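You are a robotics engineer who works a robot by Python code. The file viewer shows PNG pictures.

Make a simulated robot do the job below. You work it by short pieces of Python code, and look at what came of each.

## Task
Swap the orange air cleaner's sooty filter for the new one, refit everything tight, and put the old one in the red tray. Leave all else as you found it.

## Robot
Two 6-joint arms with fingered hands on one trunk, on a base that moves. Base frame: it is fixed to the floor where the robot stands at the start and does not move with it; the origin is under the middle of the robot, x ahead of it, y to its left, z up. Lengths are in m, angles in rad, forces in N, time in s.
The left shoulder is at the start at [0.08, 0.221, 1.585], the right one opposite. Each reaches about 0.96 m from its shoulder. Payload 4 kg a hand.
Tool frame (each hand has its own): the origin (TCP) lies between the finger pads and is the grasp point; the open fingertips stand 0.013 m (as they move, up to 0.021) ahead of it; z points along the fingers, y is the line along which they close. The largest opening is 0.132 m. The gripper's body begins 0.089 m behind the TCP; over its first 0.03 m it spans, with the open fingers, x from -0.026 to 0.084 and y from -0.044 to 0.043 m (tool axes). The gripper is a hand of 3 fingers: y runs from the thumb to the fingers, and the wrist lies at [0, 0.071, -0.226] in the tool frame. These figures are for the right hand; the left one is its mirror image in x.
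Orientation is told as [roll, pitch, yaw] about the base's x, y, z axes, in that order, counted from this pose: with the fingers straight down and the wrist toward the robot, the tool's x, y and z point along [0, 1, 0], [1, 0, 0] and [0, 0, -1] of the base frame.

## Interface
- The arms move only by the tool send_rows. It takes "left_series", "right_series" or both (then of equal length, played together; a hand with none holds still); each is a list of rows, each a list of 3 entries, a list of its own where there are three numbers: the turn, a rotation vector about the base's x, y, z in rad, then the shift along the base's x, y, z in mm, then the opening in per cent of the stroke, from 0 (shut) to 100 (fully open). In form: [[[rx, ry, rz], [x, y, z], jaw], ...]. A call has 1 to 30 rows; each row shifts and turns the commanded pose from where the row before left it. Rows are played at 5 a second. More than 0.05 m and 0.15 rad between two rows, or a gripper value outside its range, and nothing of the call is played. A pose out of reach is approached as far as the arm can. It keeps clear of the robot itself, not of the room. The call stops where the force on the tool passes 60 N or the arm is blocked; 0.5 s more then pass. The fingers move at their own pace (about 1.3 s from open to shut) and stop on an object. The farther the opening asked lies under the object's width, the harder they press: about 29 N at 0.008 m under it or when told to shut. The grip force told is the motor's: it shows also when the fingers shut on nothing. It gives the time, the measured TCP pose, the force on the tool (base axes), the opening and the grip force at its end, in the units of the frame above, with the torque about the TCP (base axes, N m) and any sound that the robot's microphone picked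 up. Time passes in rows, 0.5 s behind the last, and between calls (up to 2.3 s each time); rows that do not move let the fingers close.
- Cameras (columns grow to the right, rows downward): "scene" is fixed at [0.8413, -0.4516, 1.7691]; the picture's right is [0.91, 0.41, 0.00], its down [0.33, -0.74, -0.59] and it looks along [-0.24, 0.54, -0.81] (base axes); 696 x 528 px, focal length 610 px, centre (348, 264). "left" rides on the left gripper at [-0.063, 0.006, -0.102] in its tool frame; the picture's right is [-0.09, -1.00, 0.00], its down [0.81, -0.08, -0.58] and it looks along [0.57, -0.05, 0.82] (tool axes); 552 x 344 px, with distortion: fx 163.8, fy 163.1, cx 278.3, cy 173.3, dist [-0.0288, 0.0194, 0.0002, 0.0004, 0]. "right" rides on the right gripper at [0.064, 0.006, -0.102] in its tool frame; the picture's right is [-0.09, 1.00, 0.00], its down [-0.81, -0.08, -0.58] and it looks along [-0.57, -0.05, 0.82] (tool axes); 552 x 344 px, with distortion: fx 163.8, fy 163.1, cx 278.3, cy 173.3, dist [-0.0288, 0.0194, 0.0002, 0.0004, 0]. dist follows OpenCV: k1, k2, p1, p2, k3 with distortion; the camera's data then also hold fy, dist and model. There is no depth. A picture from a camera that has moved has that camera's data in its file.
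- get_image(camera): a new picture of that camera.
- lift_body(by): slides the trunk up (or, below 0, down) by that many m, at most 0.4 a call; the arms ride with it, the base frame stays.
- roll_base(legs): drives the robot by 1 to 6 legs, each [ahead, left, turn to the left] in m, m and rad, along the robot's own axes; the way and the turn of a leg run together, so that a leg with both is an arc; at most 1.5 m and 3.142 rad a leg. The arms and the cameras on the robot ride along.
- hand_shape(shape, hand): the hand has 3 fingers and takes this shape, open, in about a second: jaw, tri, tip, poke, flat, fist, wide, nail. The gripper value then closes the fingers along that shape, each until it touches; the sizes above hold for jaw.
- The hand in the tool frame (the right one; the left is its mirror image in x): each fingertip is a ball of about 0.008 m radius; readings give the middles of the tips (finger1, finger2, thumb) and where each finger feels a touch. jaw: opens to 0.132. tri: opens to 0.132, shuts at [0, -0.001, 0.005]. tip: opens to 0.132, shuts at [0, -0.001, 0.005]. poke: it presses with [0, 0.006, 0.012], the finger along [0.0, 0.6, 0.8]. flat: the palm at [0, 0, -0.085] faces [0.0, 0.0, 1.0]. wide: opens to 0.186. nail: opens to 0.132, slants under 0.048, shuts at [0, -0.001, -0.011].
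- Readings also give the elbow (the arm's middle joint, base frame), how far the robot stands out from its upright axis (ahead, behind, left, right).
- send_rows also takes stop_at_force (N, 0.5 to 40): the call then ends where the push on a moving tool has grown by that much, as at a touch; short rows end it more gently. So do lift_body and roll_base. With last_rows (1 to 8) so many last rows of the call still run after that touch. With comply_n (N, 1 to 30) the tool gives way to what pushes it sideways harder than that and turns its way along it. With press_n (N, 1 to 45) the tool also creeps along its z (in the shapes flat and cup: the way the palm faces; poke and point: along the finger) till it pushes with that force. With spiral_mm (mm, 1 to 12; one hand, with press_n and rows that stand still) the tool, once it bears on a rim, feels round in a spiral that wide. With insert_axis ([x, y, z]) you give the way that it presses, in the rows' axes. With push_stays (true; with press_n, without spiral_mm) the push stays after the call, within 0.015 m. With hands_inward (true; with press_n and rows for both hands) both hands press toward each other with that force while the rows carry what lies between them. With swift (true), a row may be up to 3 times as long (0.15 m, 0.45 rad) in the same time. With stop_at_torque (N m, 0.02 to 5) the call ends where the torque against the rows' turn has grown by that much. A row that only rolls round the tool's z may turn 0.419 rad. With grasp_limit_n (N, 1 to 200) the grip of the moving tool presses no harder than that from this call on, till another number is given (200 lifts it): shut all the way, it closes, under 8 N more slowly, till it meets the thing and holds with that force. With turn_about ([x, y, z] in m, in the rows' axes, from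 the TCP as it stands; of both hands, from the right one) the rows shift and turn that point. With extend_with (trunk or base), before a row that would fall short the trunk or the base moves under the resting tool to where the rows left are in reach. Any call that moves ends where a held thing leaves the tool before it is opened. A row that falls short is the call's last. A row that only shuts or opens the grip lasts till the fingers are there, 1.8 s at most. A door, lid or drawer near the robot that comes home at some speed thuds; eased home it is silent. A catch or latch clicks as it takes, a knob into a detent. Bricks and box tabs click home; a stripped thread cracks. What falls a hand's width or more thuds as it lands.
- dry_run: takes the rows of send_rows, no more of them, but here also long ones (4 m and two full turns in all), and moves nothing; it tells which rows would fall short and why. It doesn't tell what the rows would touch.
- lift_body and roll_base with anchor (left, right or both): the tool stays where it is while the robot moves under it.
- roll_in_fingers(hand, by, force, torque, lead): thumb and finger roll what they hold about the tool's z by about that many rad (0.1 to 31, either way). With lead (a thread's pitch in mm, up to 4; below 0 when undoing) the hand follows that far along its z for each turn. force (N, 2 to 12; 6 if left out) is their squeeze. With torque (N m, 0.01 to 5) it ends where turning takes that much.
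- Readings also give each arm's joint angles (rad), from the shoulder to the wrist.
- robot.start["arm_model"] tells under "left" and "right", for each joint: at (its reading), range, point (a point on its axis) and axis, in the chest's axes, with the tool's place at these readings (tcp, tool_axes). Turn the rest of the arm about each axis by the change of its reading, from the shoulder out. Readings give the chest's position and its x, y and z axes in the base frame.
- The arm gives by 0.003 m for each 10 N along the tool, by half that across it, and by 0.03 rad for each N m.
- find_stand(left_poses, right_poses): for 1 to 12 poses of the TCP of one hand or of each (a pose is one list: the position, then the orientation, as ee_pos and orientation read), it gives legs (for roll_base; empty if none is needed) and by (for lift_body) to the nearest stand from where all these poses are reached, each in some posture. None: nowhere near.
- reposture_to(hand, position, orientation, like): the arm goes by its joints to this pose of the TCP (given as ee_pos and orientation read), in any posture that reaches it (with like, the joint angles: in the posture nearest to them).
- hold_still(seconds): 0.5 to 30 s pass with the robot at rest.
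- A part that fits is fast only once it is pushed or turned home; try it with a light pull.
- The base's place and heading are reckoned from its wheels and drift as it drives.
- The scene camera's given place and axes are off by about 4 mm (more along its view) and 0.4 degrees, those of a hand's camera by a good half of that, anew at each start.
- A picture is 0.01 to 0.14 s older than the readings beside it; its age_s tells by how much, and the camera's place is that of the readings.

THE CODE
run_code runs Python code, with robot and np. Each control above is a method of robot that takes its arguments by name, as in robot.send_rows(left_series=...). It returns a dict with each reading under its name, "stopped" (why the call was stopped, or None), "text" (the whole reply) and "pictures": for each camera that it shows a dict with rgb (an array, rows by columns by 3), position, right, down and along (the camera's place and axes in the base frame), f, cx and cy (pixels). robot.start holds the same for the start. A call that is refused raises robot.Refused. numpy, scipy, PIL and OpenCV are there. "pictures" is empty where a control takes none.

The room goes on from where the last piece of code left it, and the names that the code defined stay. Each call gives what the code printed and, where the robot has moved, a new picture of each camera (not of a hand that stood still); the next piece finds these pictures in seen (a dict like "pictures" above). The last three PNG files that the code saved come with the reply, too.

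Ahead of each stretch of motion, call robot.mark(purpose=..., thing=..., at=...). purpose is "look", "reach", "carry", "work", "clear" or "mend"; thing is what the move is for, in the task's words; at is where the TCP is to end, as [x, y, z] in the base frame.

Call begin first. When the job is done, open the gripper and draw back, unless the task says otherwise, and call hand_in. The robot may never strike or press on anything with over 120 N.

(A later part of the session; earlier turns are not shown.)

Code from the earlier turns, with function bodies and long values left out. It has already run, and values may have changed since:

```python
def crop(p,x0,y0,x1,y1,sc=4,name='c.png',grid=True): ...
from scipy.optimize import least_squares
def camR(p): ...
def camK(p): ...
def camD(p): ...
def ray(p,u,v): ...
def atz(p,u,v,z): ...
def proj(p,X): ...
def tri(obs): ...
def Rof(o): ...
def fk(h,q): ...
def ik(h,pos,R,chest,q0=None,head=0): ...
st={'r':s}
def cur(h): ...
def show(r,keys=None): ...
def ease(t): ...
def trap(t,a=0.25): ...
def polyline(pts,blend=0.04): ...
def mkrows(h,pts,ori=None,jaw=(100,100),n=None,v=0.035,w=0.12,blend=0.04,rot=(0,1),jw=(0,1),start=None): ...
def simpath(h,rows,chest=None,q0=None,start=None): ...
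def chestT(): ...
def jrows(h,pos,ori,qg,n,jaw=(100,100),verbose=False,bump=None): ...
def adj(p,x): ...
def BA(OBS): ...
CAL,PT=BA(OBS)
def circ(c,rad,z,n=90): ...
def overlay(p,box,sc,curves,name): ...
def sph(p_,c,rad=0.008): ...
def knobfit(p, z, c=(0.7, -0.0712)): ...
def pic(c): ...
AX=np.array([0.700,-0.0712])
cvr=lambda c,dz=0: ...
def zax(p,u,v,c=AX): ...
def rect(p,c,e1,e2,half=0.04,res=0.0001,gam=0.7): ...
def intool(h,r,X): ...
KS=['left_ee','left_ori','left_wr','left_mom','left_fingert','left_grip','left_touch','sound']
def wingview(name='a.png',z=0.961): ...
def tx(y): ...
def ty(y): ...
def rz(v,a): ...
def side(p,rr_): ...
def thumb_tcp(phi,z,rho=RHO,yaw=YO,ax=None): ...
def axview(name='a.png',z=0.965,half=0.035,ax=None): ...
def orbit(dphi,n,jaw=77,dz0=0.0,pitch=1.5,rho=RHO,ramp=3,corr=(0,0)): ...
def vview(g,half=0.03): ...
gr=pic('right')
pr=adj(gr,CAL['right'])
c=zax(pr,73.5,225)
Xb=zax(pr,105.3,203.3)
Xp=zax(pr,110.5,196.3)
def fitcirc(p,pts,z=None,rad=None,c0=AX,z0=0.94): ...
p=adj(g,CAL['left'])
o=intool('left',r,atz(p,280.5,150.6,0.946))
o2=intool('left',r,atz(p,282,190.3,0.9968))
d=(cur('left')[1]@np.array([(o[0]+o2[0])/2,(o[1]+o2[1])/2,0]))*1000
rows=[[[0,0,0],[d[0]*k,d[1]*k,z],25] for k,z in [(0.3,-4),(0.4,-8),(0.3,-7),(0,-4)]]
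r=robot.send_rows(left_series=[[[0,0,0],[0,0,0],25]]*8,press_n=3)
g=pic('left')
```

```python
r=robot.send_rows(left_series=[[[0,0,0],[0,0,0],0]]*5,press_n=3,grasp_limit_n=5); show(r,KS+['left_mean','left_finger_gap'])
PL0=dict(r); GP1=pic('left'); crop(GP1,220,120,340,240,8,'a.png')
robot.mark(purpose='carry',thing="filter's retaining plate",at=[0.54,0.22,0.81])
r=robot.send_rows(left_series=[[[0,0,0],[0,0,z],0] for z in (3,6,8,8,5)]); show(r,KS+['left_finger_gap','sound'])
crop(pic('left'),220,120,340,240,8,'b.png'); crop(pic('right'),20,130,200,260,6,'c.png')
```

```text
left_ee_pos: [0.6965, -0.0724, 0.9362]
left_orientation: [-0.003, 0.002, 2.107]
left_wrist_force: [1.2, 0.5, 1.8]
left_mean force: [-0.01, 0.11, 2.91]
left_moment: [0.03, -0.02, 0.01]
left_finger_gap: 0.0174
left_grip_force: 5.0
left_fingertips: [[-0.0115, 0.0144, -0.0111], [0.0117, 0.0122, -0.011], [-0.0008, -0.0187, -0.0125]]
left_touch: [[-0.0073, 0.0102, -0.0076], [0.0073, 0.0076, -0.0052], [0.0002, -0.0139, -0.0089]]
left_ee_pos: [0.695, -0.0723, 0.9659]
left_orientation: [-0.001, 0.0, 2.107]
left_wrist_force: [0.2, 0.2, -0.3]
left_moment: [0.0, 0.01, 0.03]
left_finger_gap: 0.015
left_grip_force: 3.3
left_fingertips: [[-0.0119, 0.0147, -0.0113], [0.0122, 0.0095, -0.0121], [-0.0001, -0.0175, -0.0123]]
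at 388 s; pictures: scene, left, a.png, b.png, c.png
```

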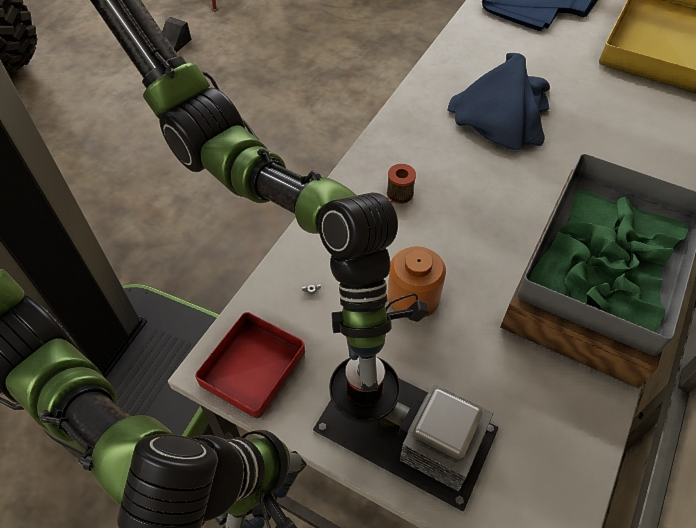

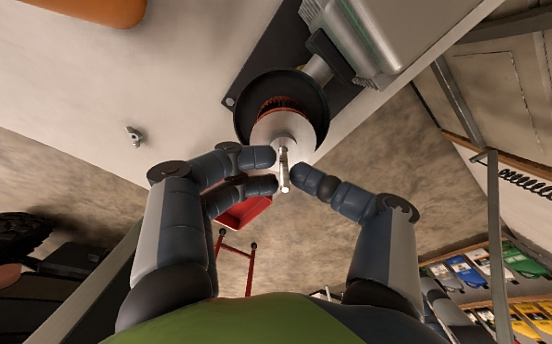

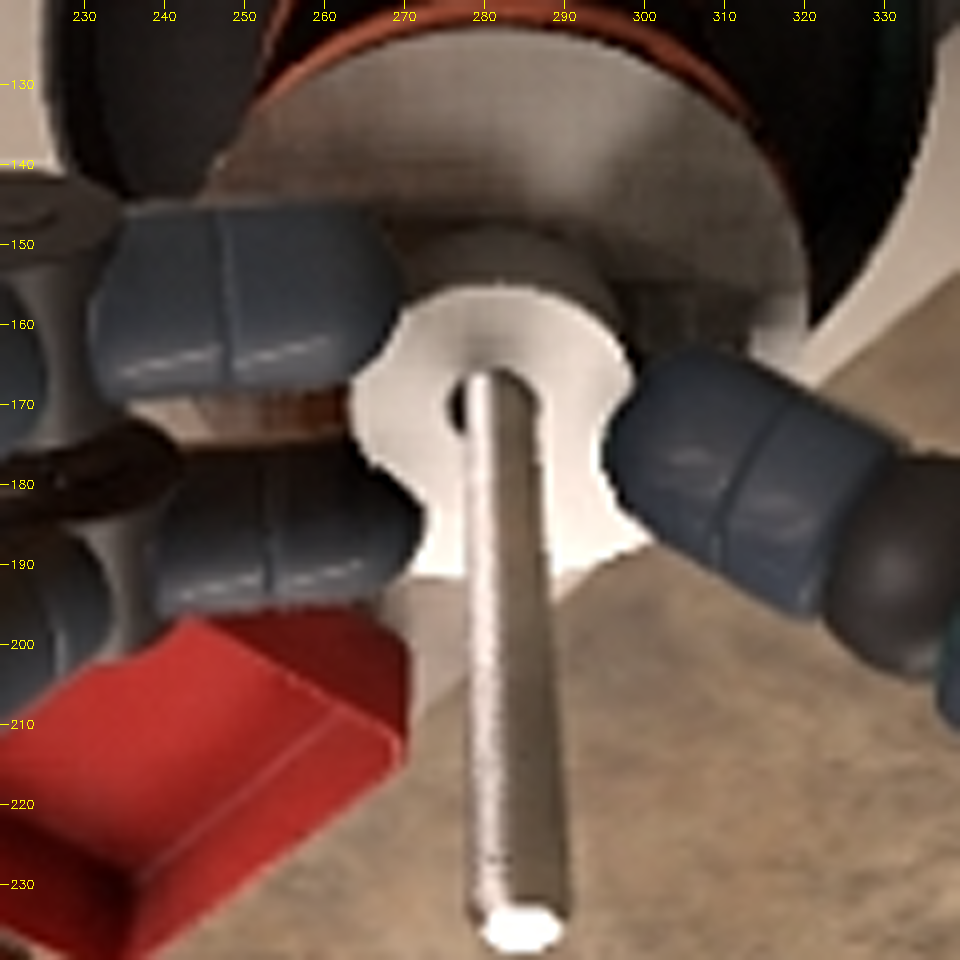

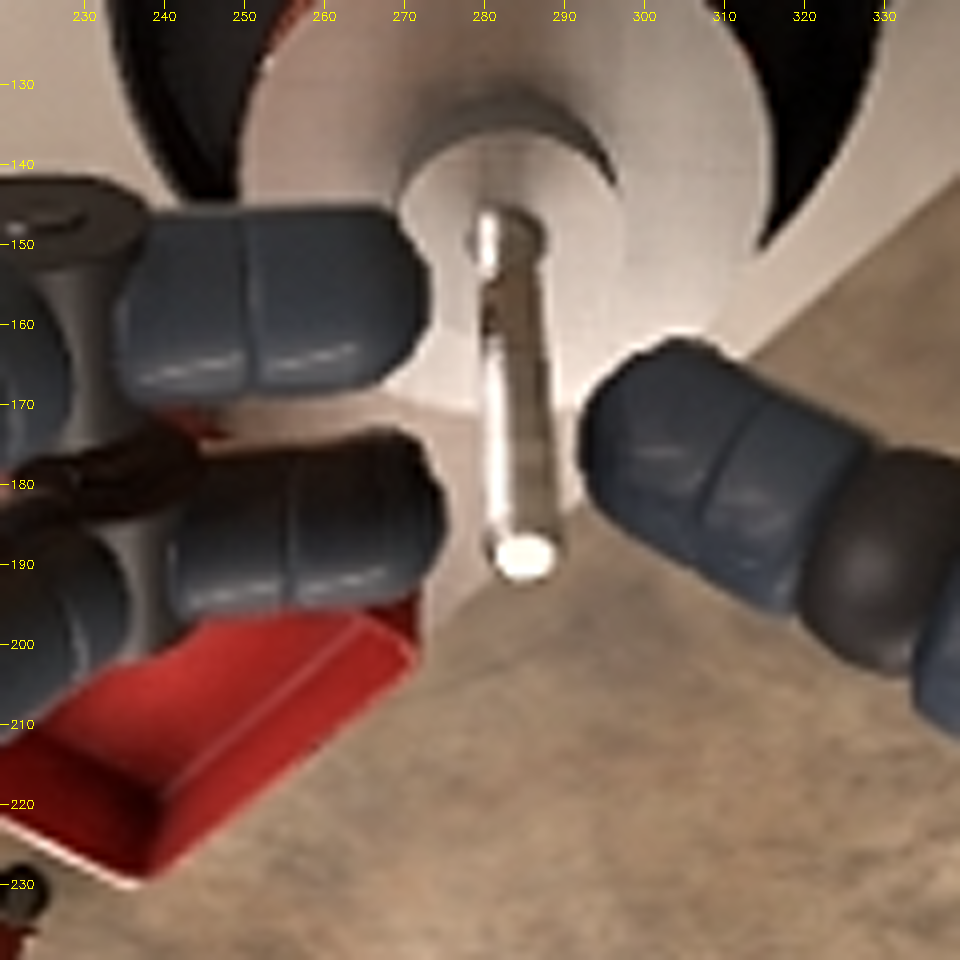

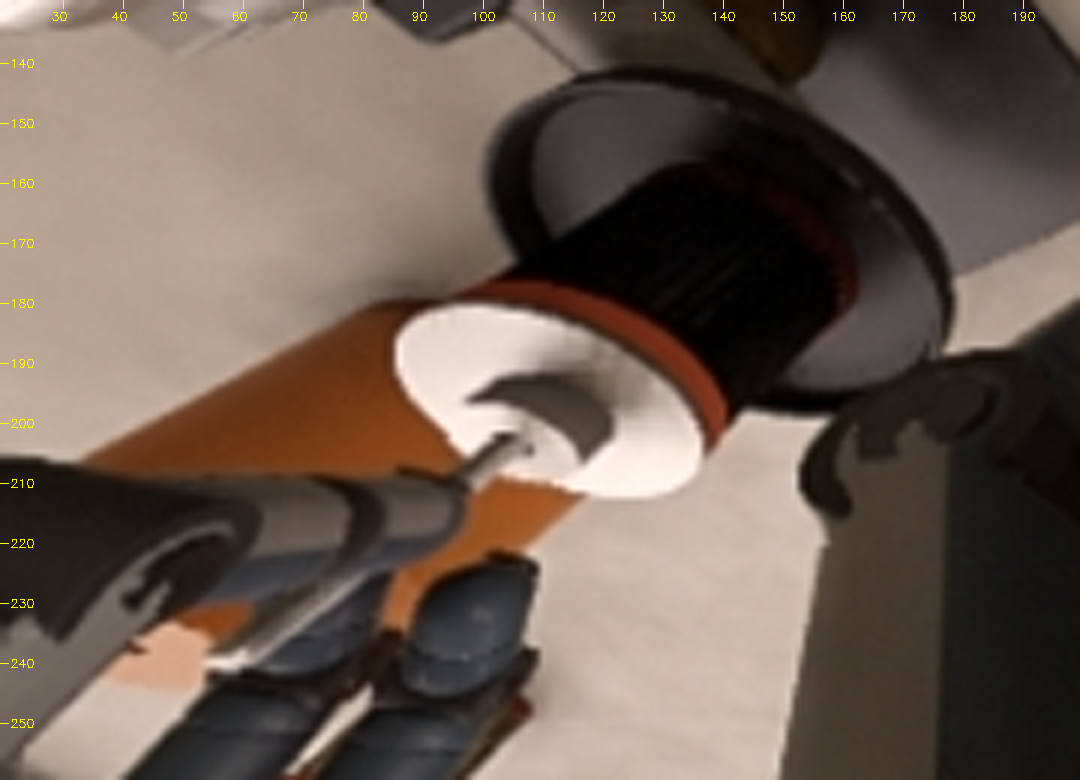

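```python
pp=adj(GP1,CAL['left']); R_=Rof(PL0['left_orientation']); P_=np.array(PL0['left_ee_pos'])
def rtool(u,v): return R_.T@(np.array(pp['position'])-P_), R_.T@ray(pp,u,v)
def hit(u,v,x):
    o,d=rtool(u,v); return o+d*(x-o[0])/d[0]
for x0 in (-0.002,0,0.002):
    a=hit(281,155,x0-0.012); b=hit(281,148,x0-0.012); c=hit(281,122.5,x0-0.0286); h=hit(281.2,170.3,x0); 
    print(x0,'boss top edge',a.round(4),'base',b.round(4),'plate rim',c.round(4),'hole',h.round(4),'boss half width',(hit(298.7,170,x0)-hit(263.2,170,x0))[1]/2,'stud top',hit(284.6,235.5,x0).round(4))
crop(GP1,200,110,360,230,7,'a.png')
g2=pic('right'); crop(g2,70,165,150,250,13,'b.png')
```

```text
-0.002 boss top edge [-0.014   0.0012 -0.0144] base [-0.014   0.0011 -0.0049] plate rim [-0.0306  0.0027 -0.0045] hole [-0.002  -0.0002 -0.0131] boss half width -0.011696113040060869 stud top [-0.002  -0.0009 -0.0613]
0 boss top edge [-0.012   0.0009 -0.0107] base [-0.012   0.0008 -0.0008] plate rim [-0.0286  0.0024  0.0017] hole [-0.     -0.0004 -0.0101] boss half width -0.012089179269306706 stud top [ 0.     -0.0012 -0.0599]
0.002 boss top edge [-0.01    0.0007 -0.007 ] base [-0.01    0.0005  0.0033] plate rim [-0.0266  0.0022  0.008 ] hole [ 0.002  -0.0007 -0.0071] boss half width -0.012482245498552539 stud top [ 0.002  -0.0014 -0.0586]
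at 388 s; pictures: a.png, b.png
```

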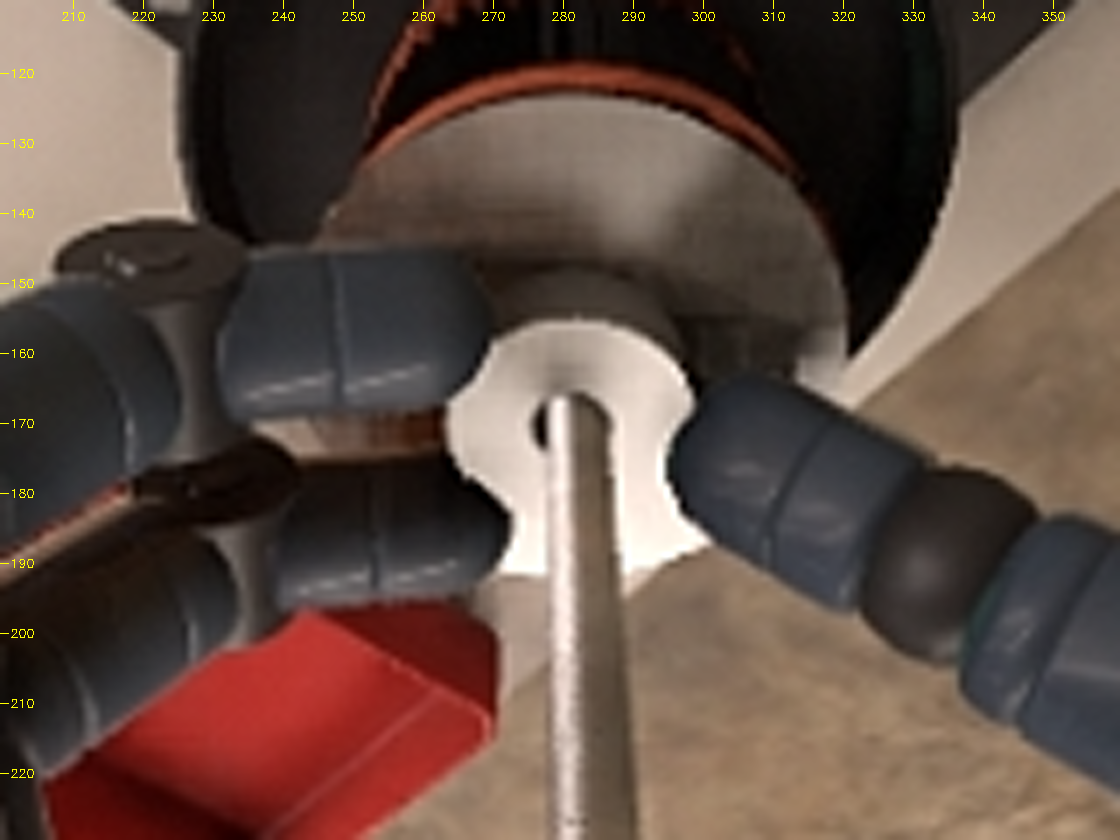

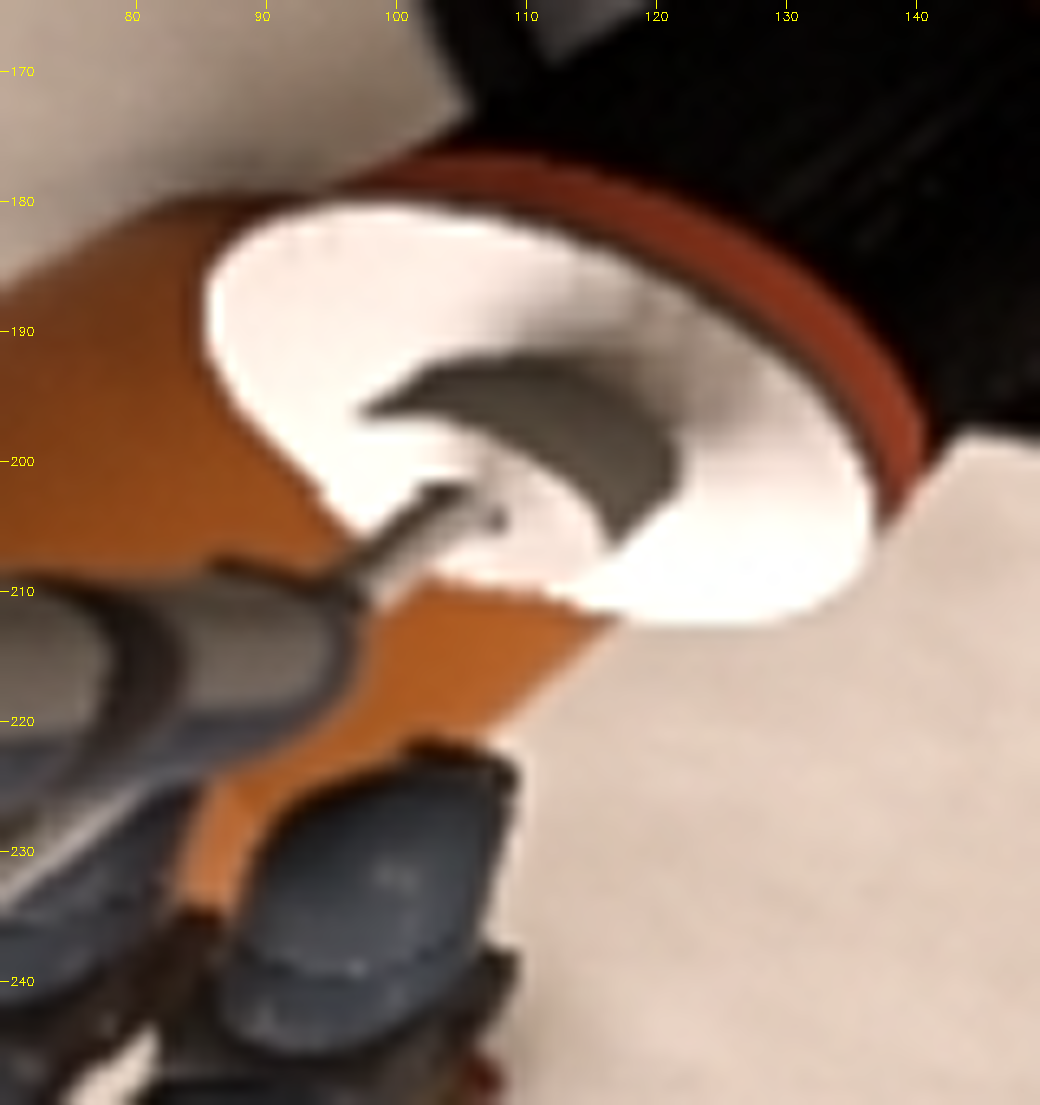

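```python
robot.mark(purpose='mend',thing="filter's retaining plate",at=[0.697,-0.074,0.937])
g=pic('left'); p=adj(g,CAL['left']); r=st['r']
o=intool('left',r,atz(p,283.1,149.2,0.9465)); o2=intool('left',r,atz(p,285,189,0.9968)); print(o.round(4),o2.round(4))
R_=cur('left')[1]; d=(R_@np.array([(o[0]+o2[0])/2+0.0005,(o[1]+o2[1])/2-0.001,0]))*1000; rv=R_@np.array([-0.035,0,0])
rows=[[[0,0,0],[0,0,0],22]]+[[(rv*k).tolist(),[d[0]*k,d[1]*k,z],22] for k,z in [(0.3,-5),(0.4,-9),(0.3,-8),(0,-4)]]
r=robot.send_rows(left_series=rows); show(r,['left_ee'])
r=robot.send_rows(left_series=[[[0,0,0],[0,0,0],22]]*7+[[[0,0,0],[0,0,0],0]]*4,press_n=4,grasp_limit_n=12); show(r,KS+['left_mean'])
PL0=dict(r)
for k in range(2):
    r=robot.send_rows(left_series=[[[0,0,0],[0,0,2],0],[[0,0,0],[0,0,0],0],[[0,0,0],[0,0,0],0],[[0,0,0],[0,0,0],0]]); show(r,KS+['left_mean'])
crop(pic('left'),220,120,340,240,8,'b.png'); crop(pic('right'),70,165,150,250,13,'c.png')
```

```text
[-0.0023 -0.0023  0.0194] [-0.0027 -0.0022 -0.0309]
left_ee_pos: [0.7005, -0.0747, 0.9401]
left_ee_pos: [0.6993, -0.0734, 0.936]
left_orientation: [-0.003, -0.033, 2.107]
left_wrist_force: [-0.4, 0.1, 3.2]
left_mean force: [0.21, -0.06, 3.01]
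left_moment: [0.05, 0.02, -0.01]
left_grip_force: 11.9
left_fingertips: [[-0.0111, 0.0183, -0.0102], [0.0113, 0.016, -0.0112], [-0.0007, -0.0168, -0.0137]]
left_touch: [[-0.0078, 0.012, -0.0083], [0.0071, 0.0116, -0.0056], [-0.0008, -0.0096, -0.0106]]
left_ee_pos: [0.699, -0.0731, 0.9362]
left_orientation: [-0.003, -0.033, 2.107]
left_wrist_force: [0.7, -0.6, 0.3]
left_mean force: [0.35, -0.21, 0.49]
left_moment: [-0.01, 0.03, 0.01]
left_grip_force: 12.2
left_fingertips: [[-0.0111, 0.0183, -0.0102], [0.0113, 0.016, -0.0112], [-0.0007, -0.0168, -0.0137]]
left_touch: [[-0.0079, 0.0123, -0.0079], [0.0065, 0.0116, -0.0063], [-0.0009, -0.0105, -0.0117]]
left_ee_pos: [0.7001, -0.0755, 0.9383]
left_orientation: [-0.003, -0.033, 2.107]
left_wrist_force: [-0.7, -0.8, 0.5]
left_mean force: [-0.42, -0.15, -0.5]
left_moment: [0.04, -0.02, 0.0]
left_grip_force: 12.6
left_fingertips: [[-0.0111, 0.0183, -0.0102], [0.011, 0.0147, -0.011], [-0.0007, -0.0168, -0.0137]]
left_touch: [[-0.0079, 0.0116, -0.0088], [0.0065, 0.0115, -0.0059], [-0.0017, -0.0093, -0.0108]]
at 394 s; pictures: scene, left, b.png, c.png
```

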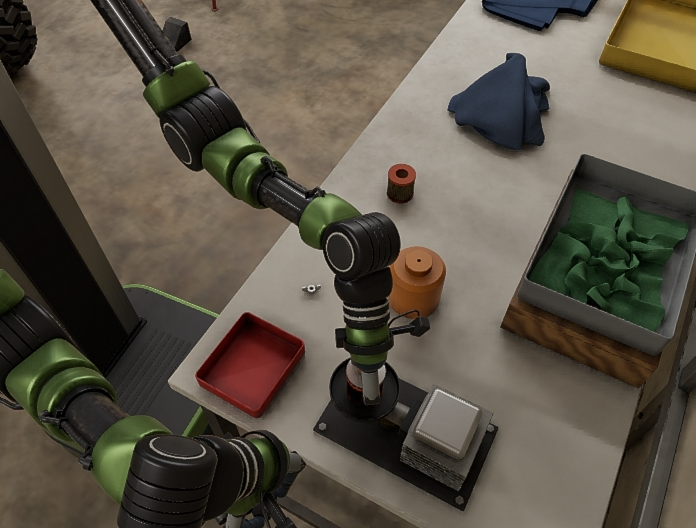

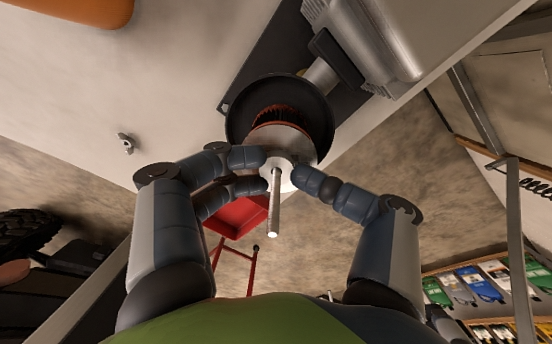

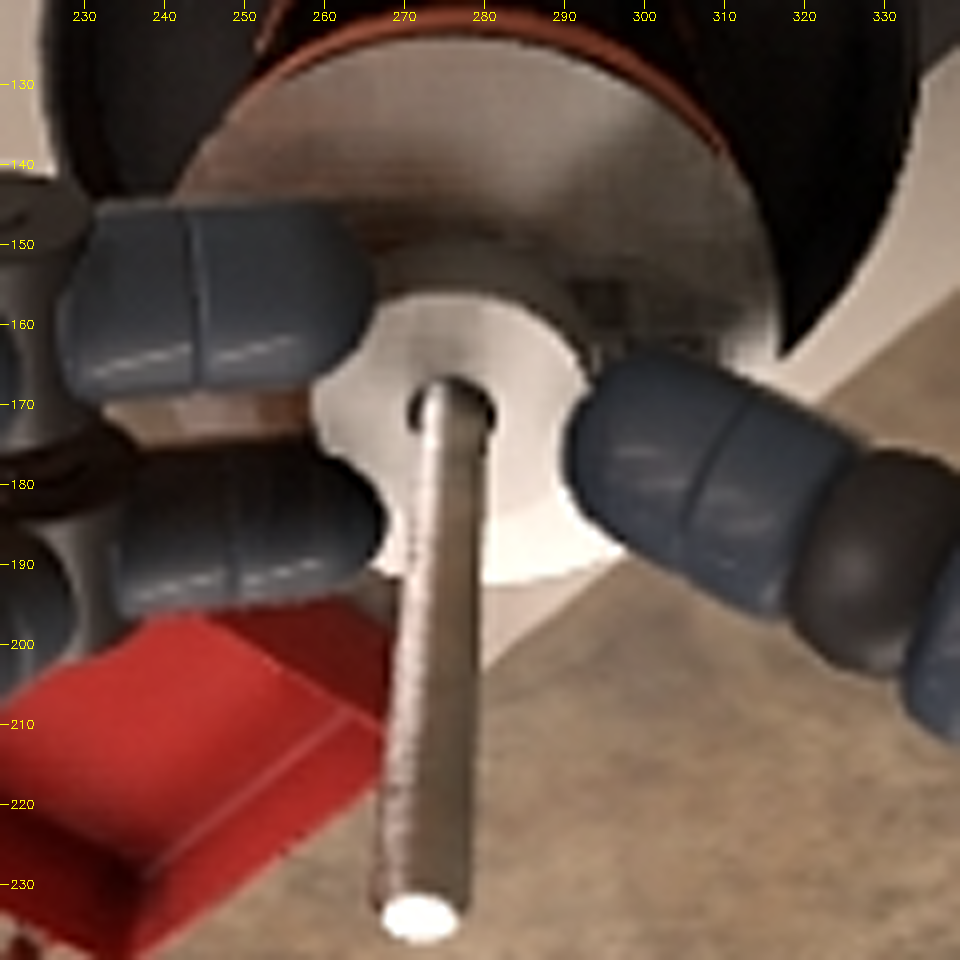

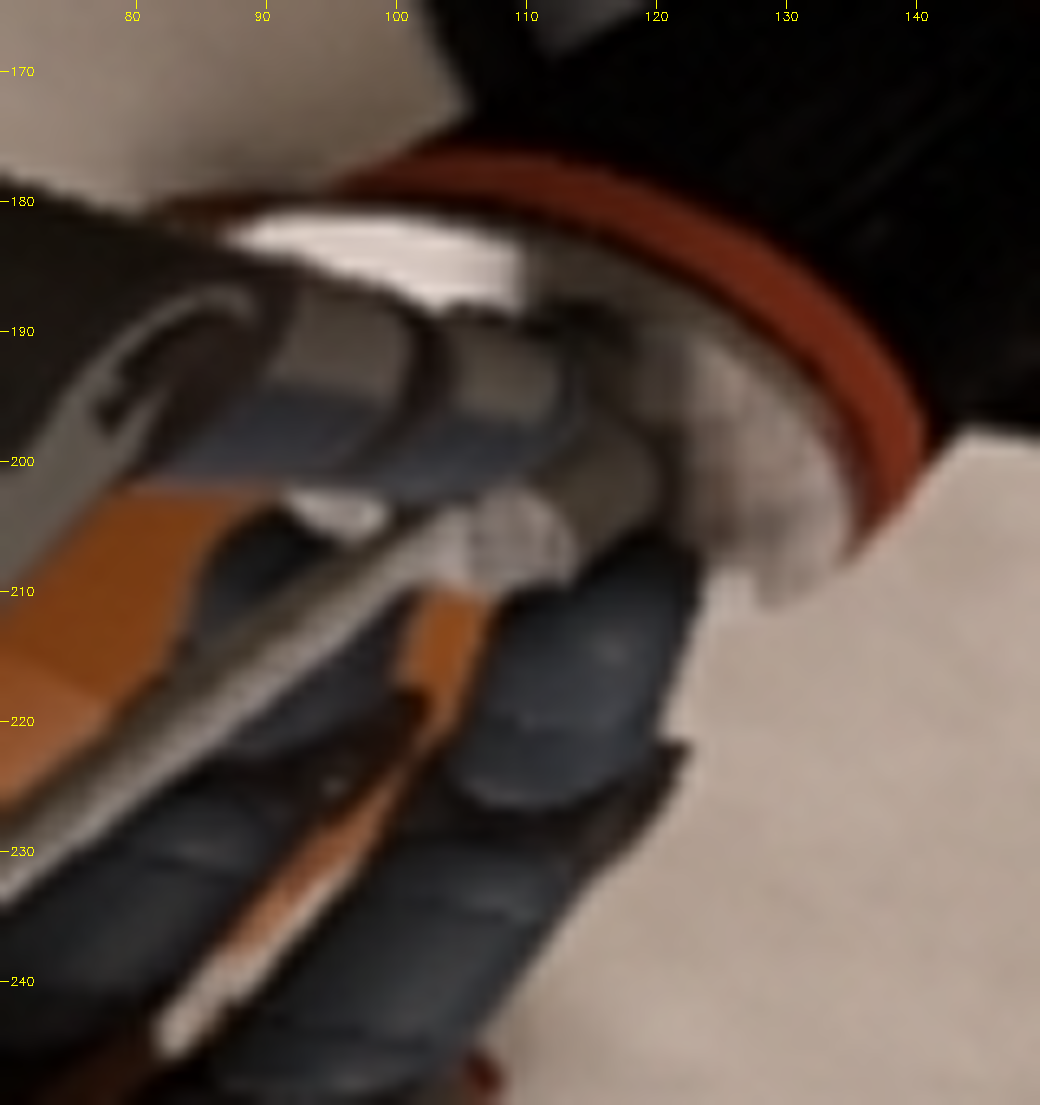

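```python
robot.mark(purpose='carry',thing="filter's retaining plate",at=[0.54,0.22,0.81])
r=robot.send_rows(left_series=[[[0,0,0],[0,0,z],0] for z in (1.5,3,4,4,4,4,3,1.5)],stop_at_force=3); show(r,KS+['left_mean'])
crop(pic('left'),220,120,340,240,8,'b.png'); crop(pic('right'),50,165,150,250,11,'c.png')
```

```text
left_ee_pos: [0.6998, -0.0743, 0.9619]
left_orientation: [-0.003, -0.033, 2.107]
left_wrist_force: [-0.6, 0.2, -1.1]
left_moment: [0.02, 0.0, 0.0]
left_grip_force: 12.2
left_fingertips: [[-0.0111, 0.0183, -0.0102], [0.011, 0.0147, -0.011], [-0.0007, -0.0168, -0.0137]]
left_touch: [[-0.008, 0.0126, -0.0088], [0.0071, 0.0113, -0.0064], [-0.001, -0.0102, -0.012]]
at 396 s; pictures: scene, left, b.png, c.png
```

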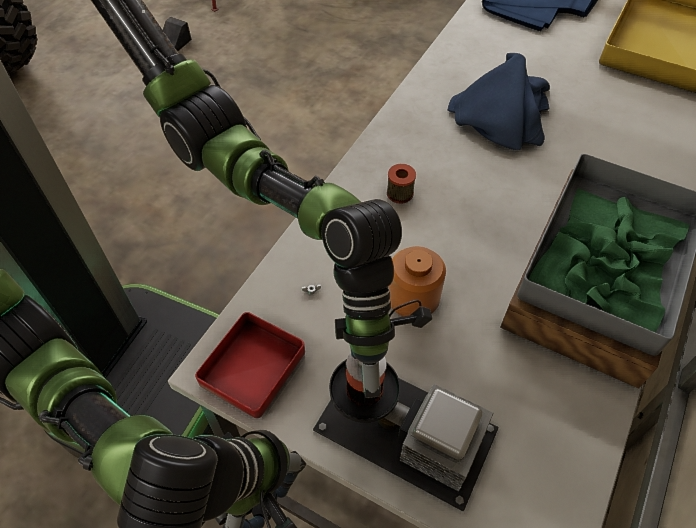

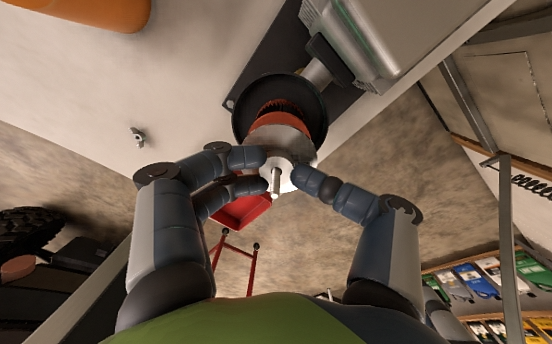

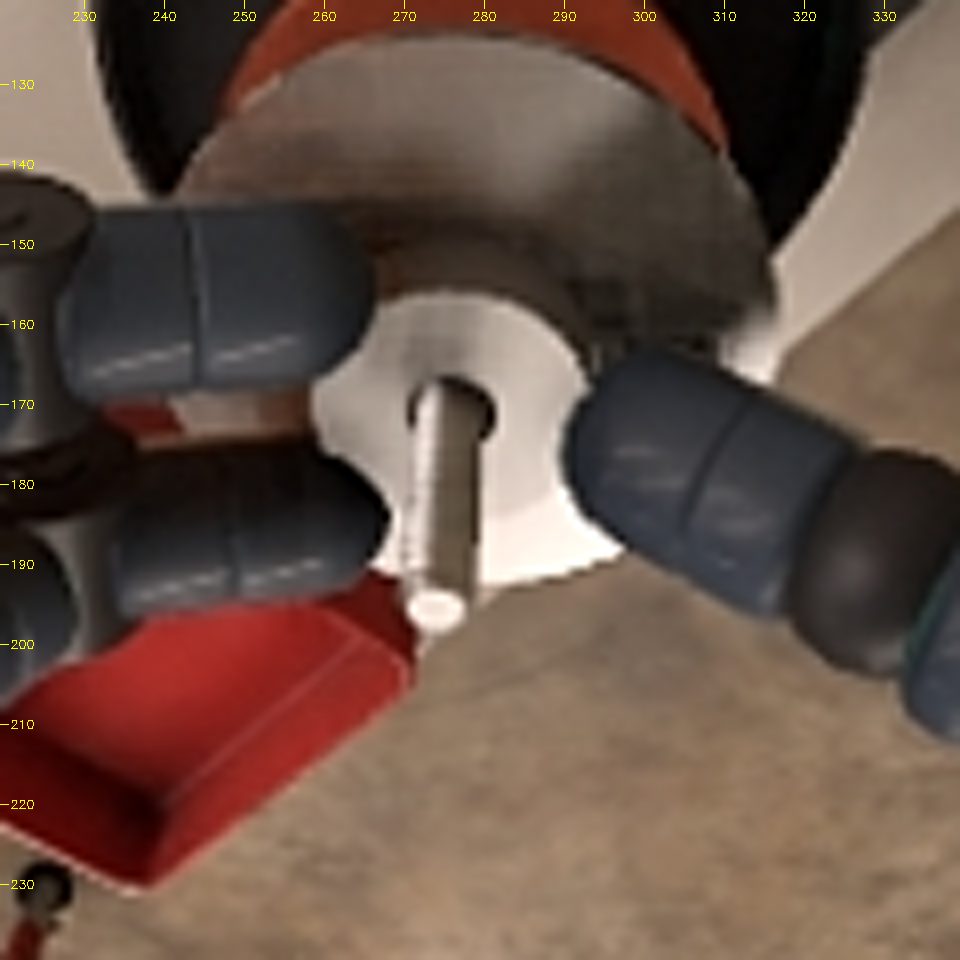

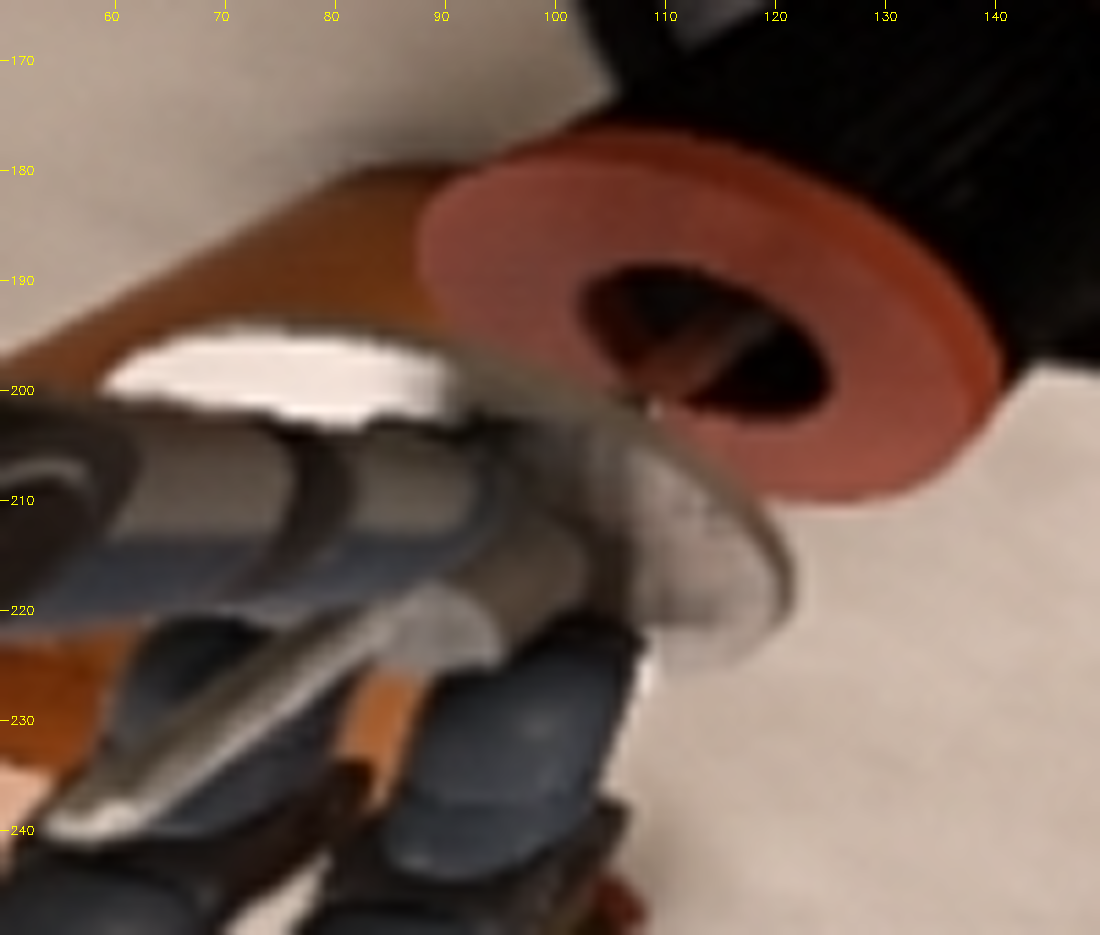

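```python
PL1=dict(st['r'])
d=0.4*ty(2.107)
r=robot.send_rows(left_series=[[[0,0,0],[d[0]*(i==0),d[1]*(i==0),z],0] for i,z in enumerate((2,4,5,5,5,5,5,5,5,5,5,5))],stop_at_force=3); show(r,KS)
PL2=dict(r); GP3=pic('left')
if not r['stopped'] and 'left_touch' in r:
    rows=mkrows('left',[[0.62,0.05,1.02],[0.54,0.215,0.93],[0.54,0.215,0.82]],None,jaw=0,n=20,blend=0.07)
    print(robot.dry_run(left_series=rows)['text'].split('\n')[0])
    r=robot.send_rows(left_series=rows); show(r,KS)
    if not r['stopped']:
        r=robot.send_rows(left_series=[[[0,0,0],[0,0,-2.5],0]]*12,stop_at_force=2.5); show(r,KS)
PL3=dict(r); GP4=pic('left'); crop(GP3,220,120,340,240,8,'a.png'); crop(GP4,220,120,340,240,8,'b.png')
```

```text
left_ee_pos: [0.6998, -0.073, 1.0203]
left_orientation: [-0.003, -0.033, 2.107]
left_wrist_force: [-0.2, -0.3, -0.8]
left_moment: [0.04, 0.02, -0.01]
left_grip_force: 8.4
left_fingertips: [[-0.0111, 0.0183, -0.0102], [0.011, 0.0147, -0.011], [0.0002, -0.0159, -0.0117]]
left_touch: [[-0.0091, 0.0121, -0.0079], [0.007, 0.01, -0.0058], [-0.0012, -0.0099, -0.0114]]
every row is in reach
left_ee_pos: [0.5398, 0.2148, 0.8208]
left_orientation: [-0.003, -0.039, 2.106]
left_wrist_force: [-0.9, -0.9, -0.3]
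left_moment: [-0.01, -0.01, 0.01]
left_grip_force: 11.6
left_fingertips: [[-0.0111, 0.0183, -0.0102], [0.011, 0.0147, -0.011], [0.0003, -0.0167, -0.0131]]
left_touch: [[-0.0092, 0.0127, -0.0087], [0.0067, 0.0108, -0.0076], [-0.0021, -0.0106, -0.0102]]
left_ee_pos: [0.5381, 0.213, 0.8016]
left_orientation: [-0.001, -0.03, 2.107]
left_wrist_force: [-0.3, 0.3, 0.5]
left_moment: [0.0, 0.02, 0.0]
left_grip_force: 12.2
left_fingertips: [[-0.0125, 0.0161, -0.0109], [0.0118, 0.0136, -0.0111], [0.0003, -0.0167, -0.0131]]
left_touch: [[-0.0089, 0.012, -0.0074], [0.0067, 0.0088, -0.0065], [-0.0027, -0.0099, -0.0103]]
STOPPED stopped in row 10 (left hand): the force on the tool changed by as much as was asked; the commanded pose now lies on the row's line, as far along as the tool got
at 406 s; pictures: scene, left, a.png, b.png
```

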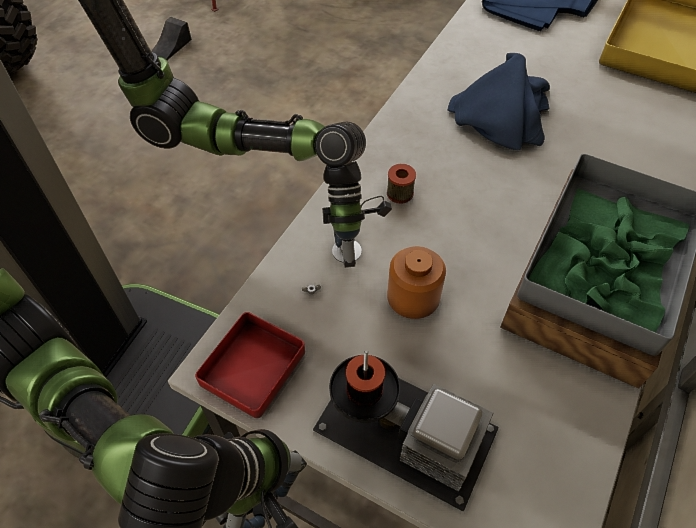

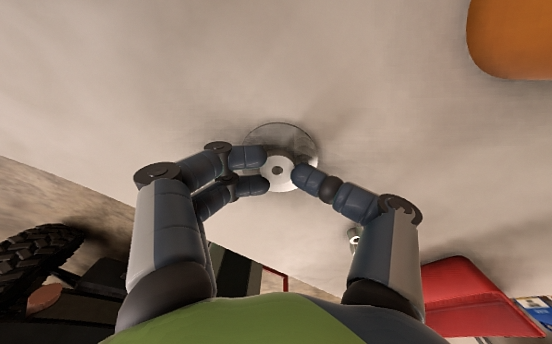

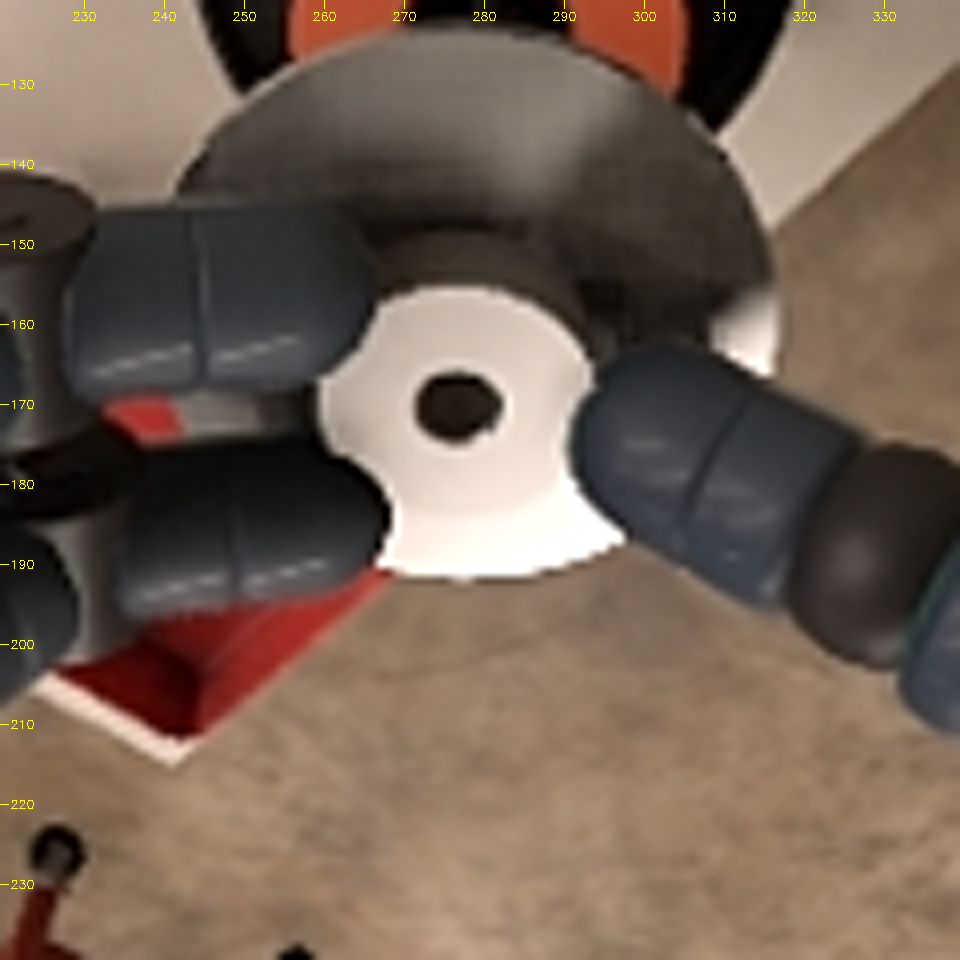

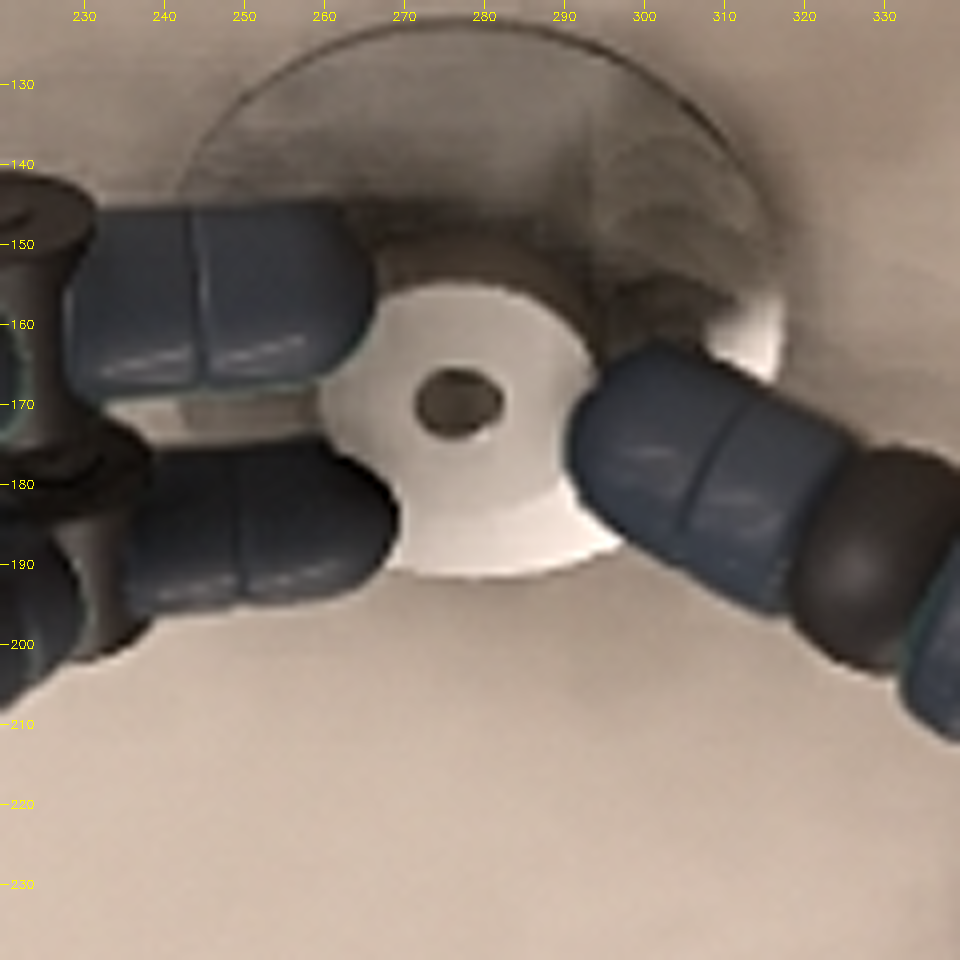

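```python
robot.mark(purpose='reach',thing="old sooty filter",at=[0.698,-0.073,0.93])
AL=np.array([0.698,-0.073])
p0=cur('left')[0]
rows=[[[0,0,0],[0,0,0.5],26]]+mkrows('left',[[p0[0],p0[1],0.93],[0.62,0.05,1.025],[AL[0],AL[1],1.025]],[0,0,2.0],jaw=(26,70),n=17,blend=0.06,jw=(0.3,1))
print(robot.dry_run(left_series=rows)['text'].split('\n')[0])
r=robot.send_rows(left_series=rows); show(r,['left_ee'])
r=robot.hand_shape(shape='jaw',hand='left'); show(r,KS)
g=pic('left'); GF0=g; p=adj(g,CAL['left'])
overlay(p,(225,60,335,175),8,[circ(AL,0.029,0.935),circ(AL,0.0125,0.935,40),circ(AL,0.003,0.997,16)],'a.png')
crop(pic('scene'),325,340,405,425,11,'b.png')
```

```text
every row is in reach
left_ee_pos: [0.6982, -0.0712, 1.0259]
left_ee_pos: [0.6982, -0.0711, 1.026]
left_orientation: [-0.002, -0.007, 1.997]
left_wrist_force: [-0.1, 0.8, -0.3]
left_moment: [0.02, 0.0, 0.01]
left_grip_force: 0.2
left_fingertips: [[-0.0118, 0.0734, 0.0049], [0.0123, 0.0727, 0.0065], [-0.0001, -0.076, 0.0041]]
at 413 s; pictures: scene, left, a.png, b.png
```

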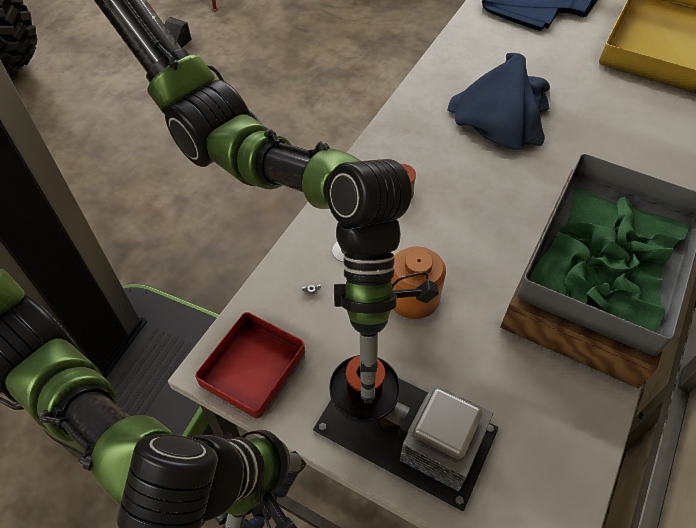

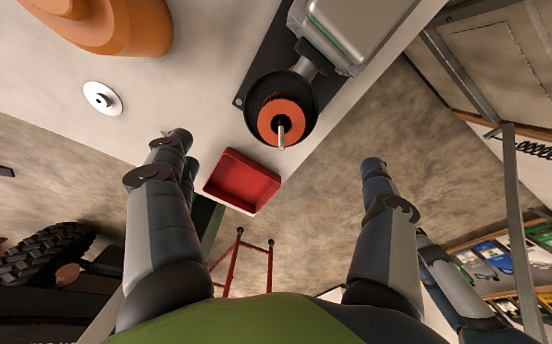

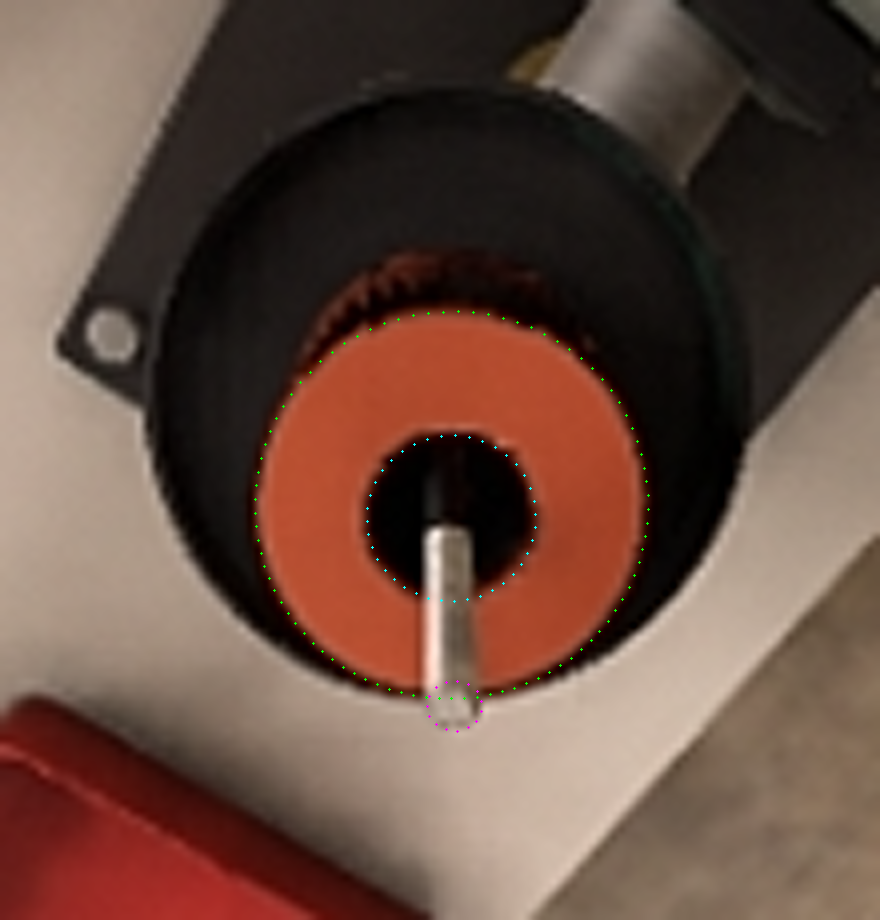

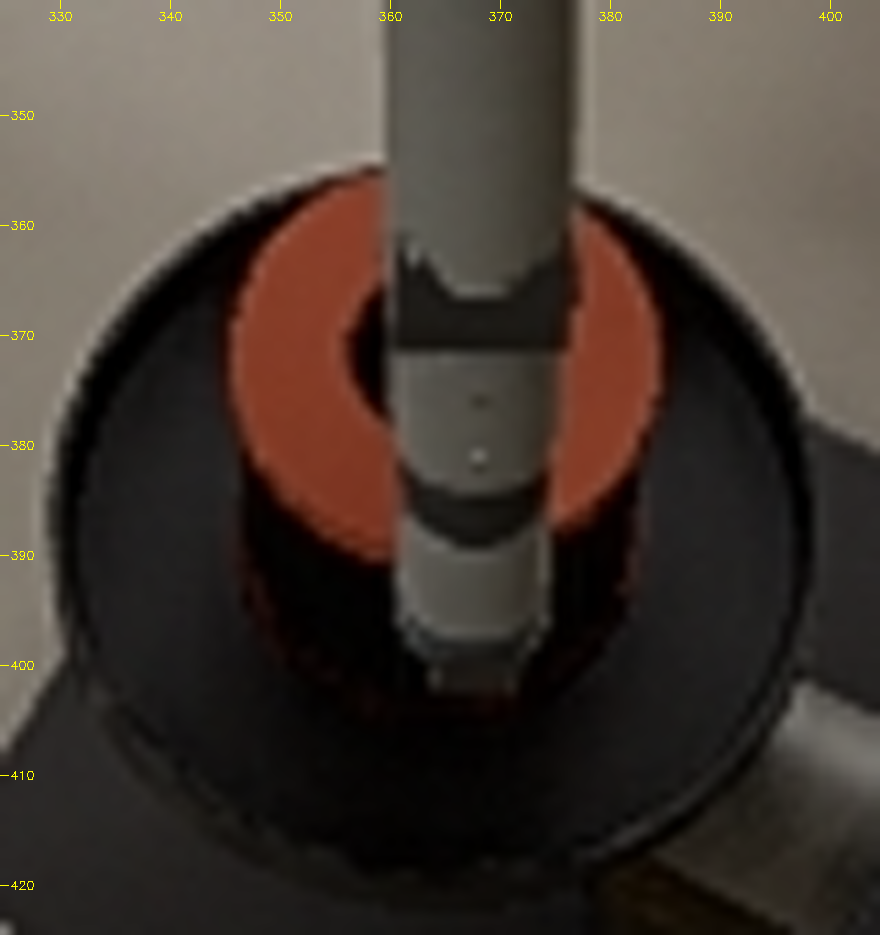

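```python
rows=mkrows('left',[[AL[0],AL[1],0.928]],[0,0,2.0],jaw=(100,54),n=7,jw=(0,0.7))+[[[0,0,0],[0,0,0],30]]
r=robot.send_rows(left_series=rows,grasp_limit_n=15); show(r,KS+['left_finger_gap'])
F0=dict(r); GF1=pic('left'); crop(GF1,210,100,350,260,6,'a.png')
robot.mark(purpose='carry',thing="old sooty filter",at=[0.495,-0.055,0.865])
r=robot.send_rows(left_series=[[[0,0,0],[0,0,z],30] for z in (2,3,4,5,5,5)],stop_at_force=15); show(r,KS)
crop(pic('right'),60,130,200,250,7,'c.png')
```

```text
left_ee_pos: [0.6987, -0.0729, 0.926]
left_orientation: [-0.002, 0.0, 2.006]
left_wrist_force: [0.6, 0.6, -0.2]
left_moment: [0.03, 0.02, 0.02]
left_finger_gap: 0.0485
left_grip_force: 15.5
left_fingertips: [[-0.0124, 0.0331, 0.0048], [0.0124, 0.0315, 0.0054], [0.0003, -0.0315, 0.004]]
left_touch: [[-0.009, 0.0269, 0.0048], [0.0099, 0.0271, 0.0056], [-0.0009, -0.0258, 0.0039]]
left_ee_pos: [0.6995, -0.0727, 0.9515]
left_orientation: [-0.002, 0.0, 2.006]
left_wrist_force: [0.7, -0.4, 0.4]
left_moment: [0.01, 0.02, 0.01]
left_grip_force: 15.3
left_fingertips: [[-0.0124, 0.0331, 0.0048], [0.0124, 0.0315, 0.0054], [0.0003, -0.0315, 0.004]]
left_touch: [[-0.0099, 0.0273, 0.0038], [0.0109, 0.0263, 0.0047], [-0.0015, -0.0263, 0.0046]]
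at 417 s; pictures: scene, left, a.png, c.png
```

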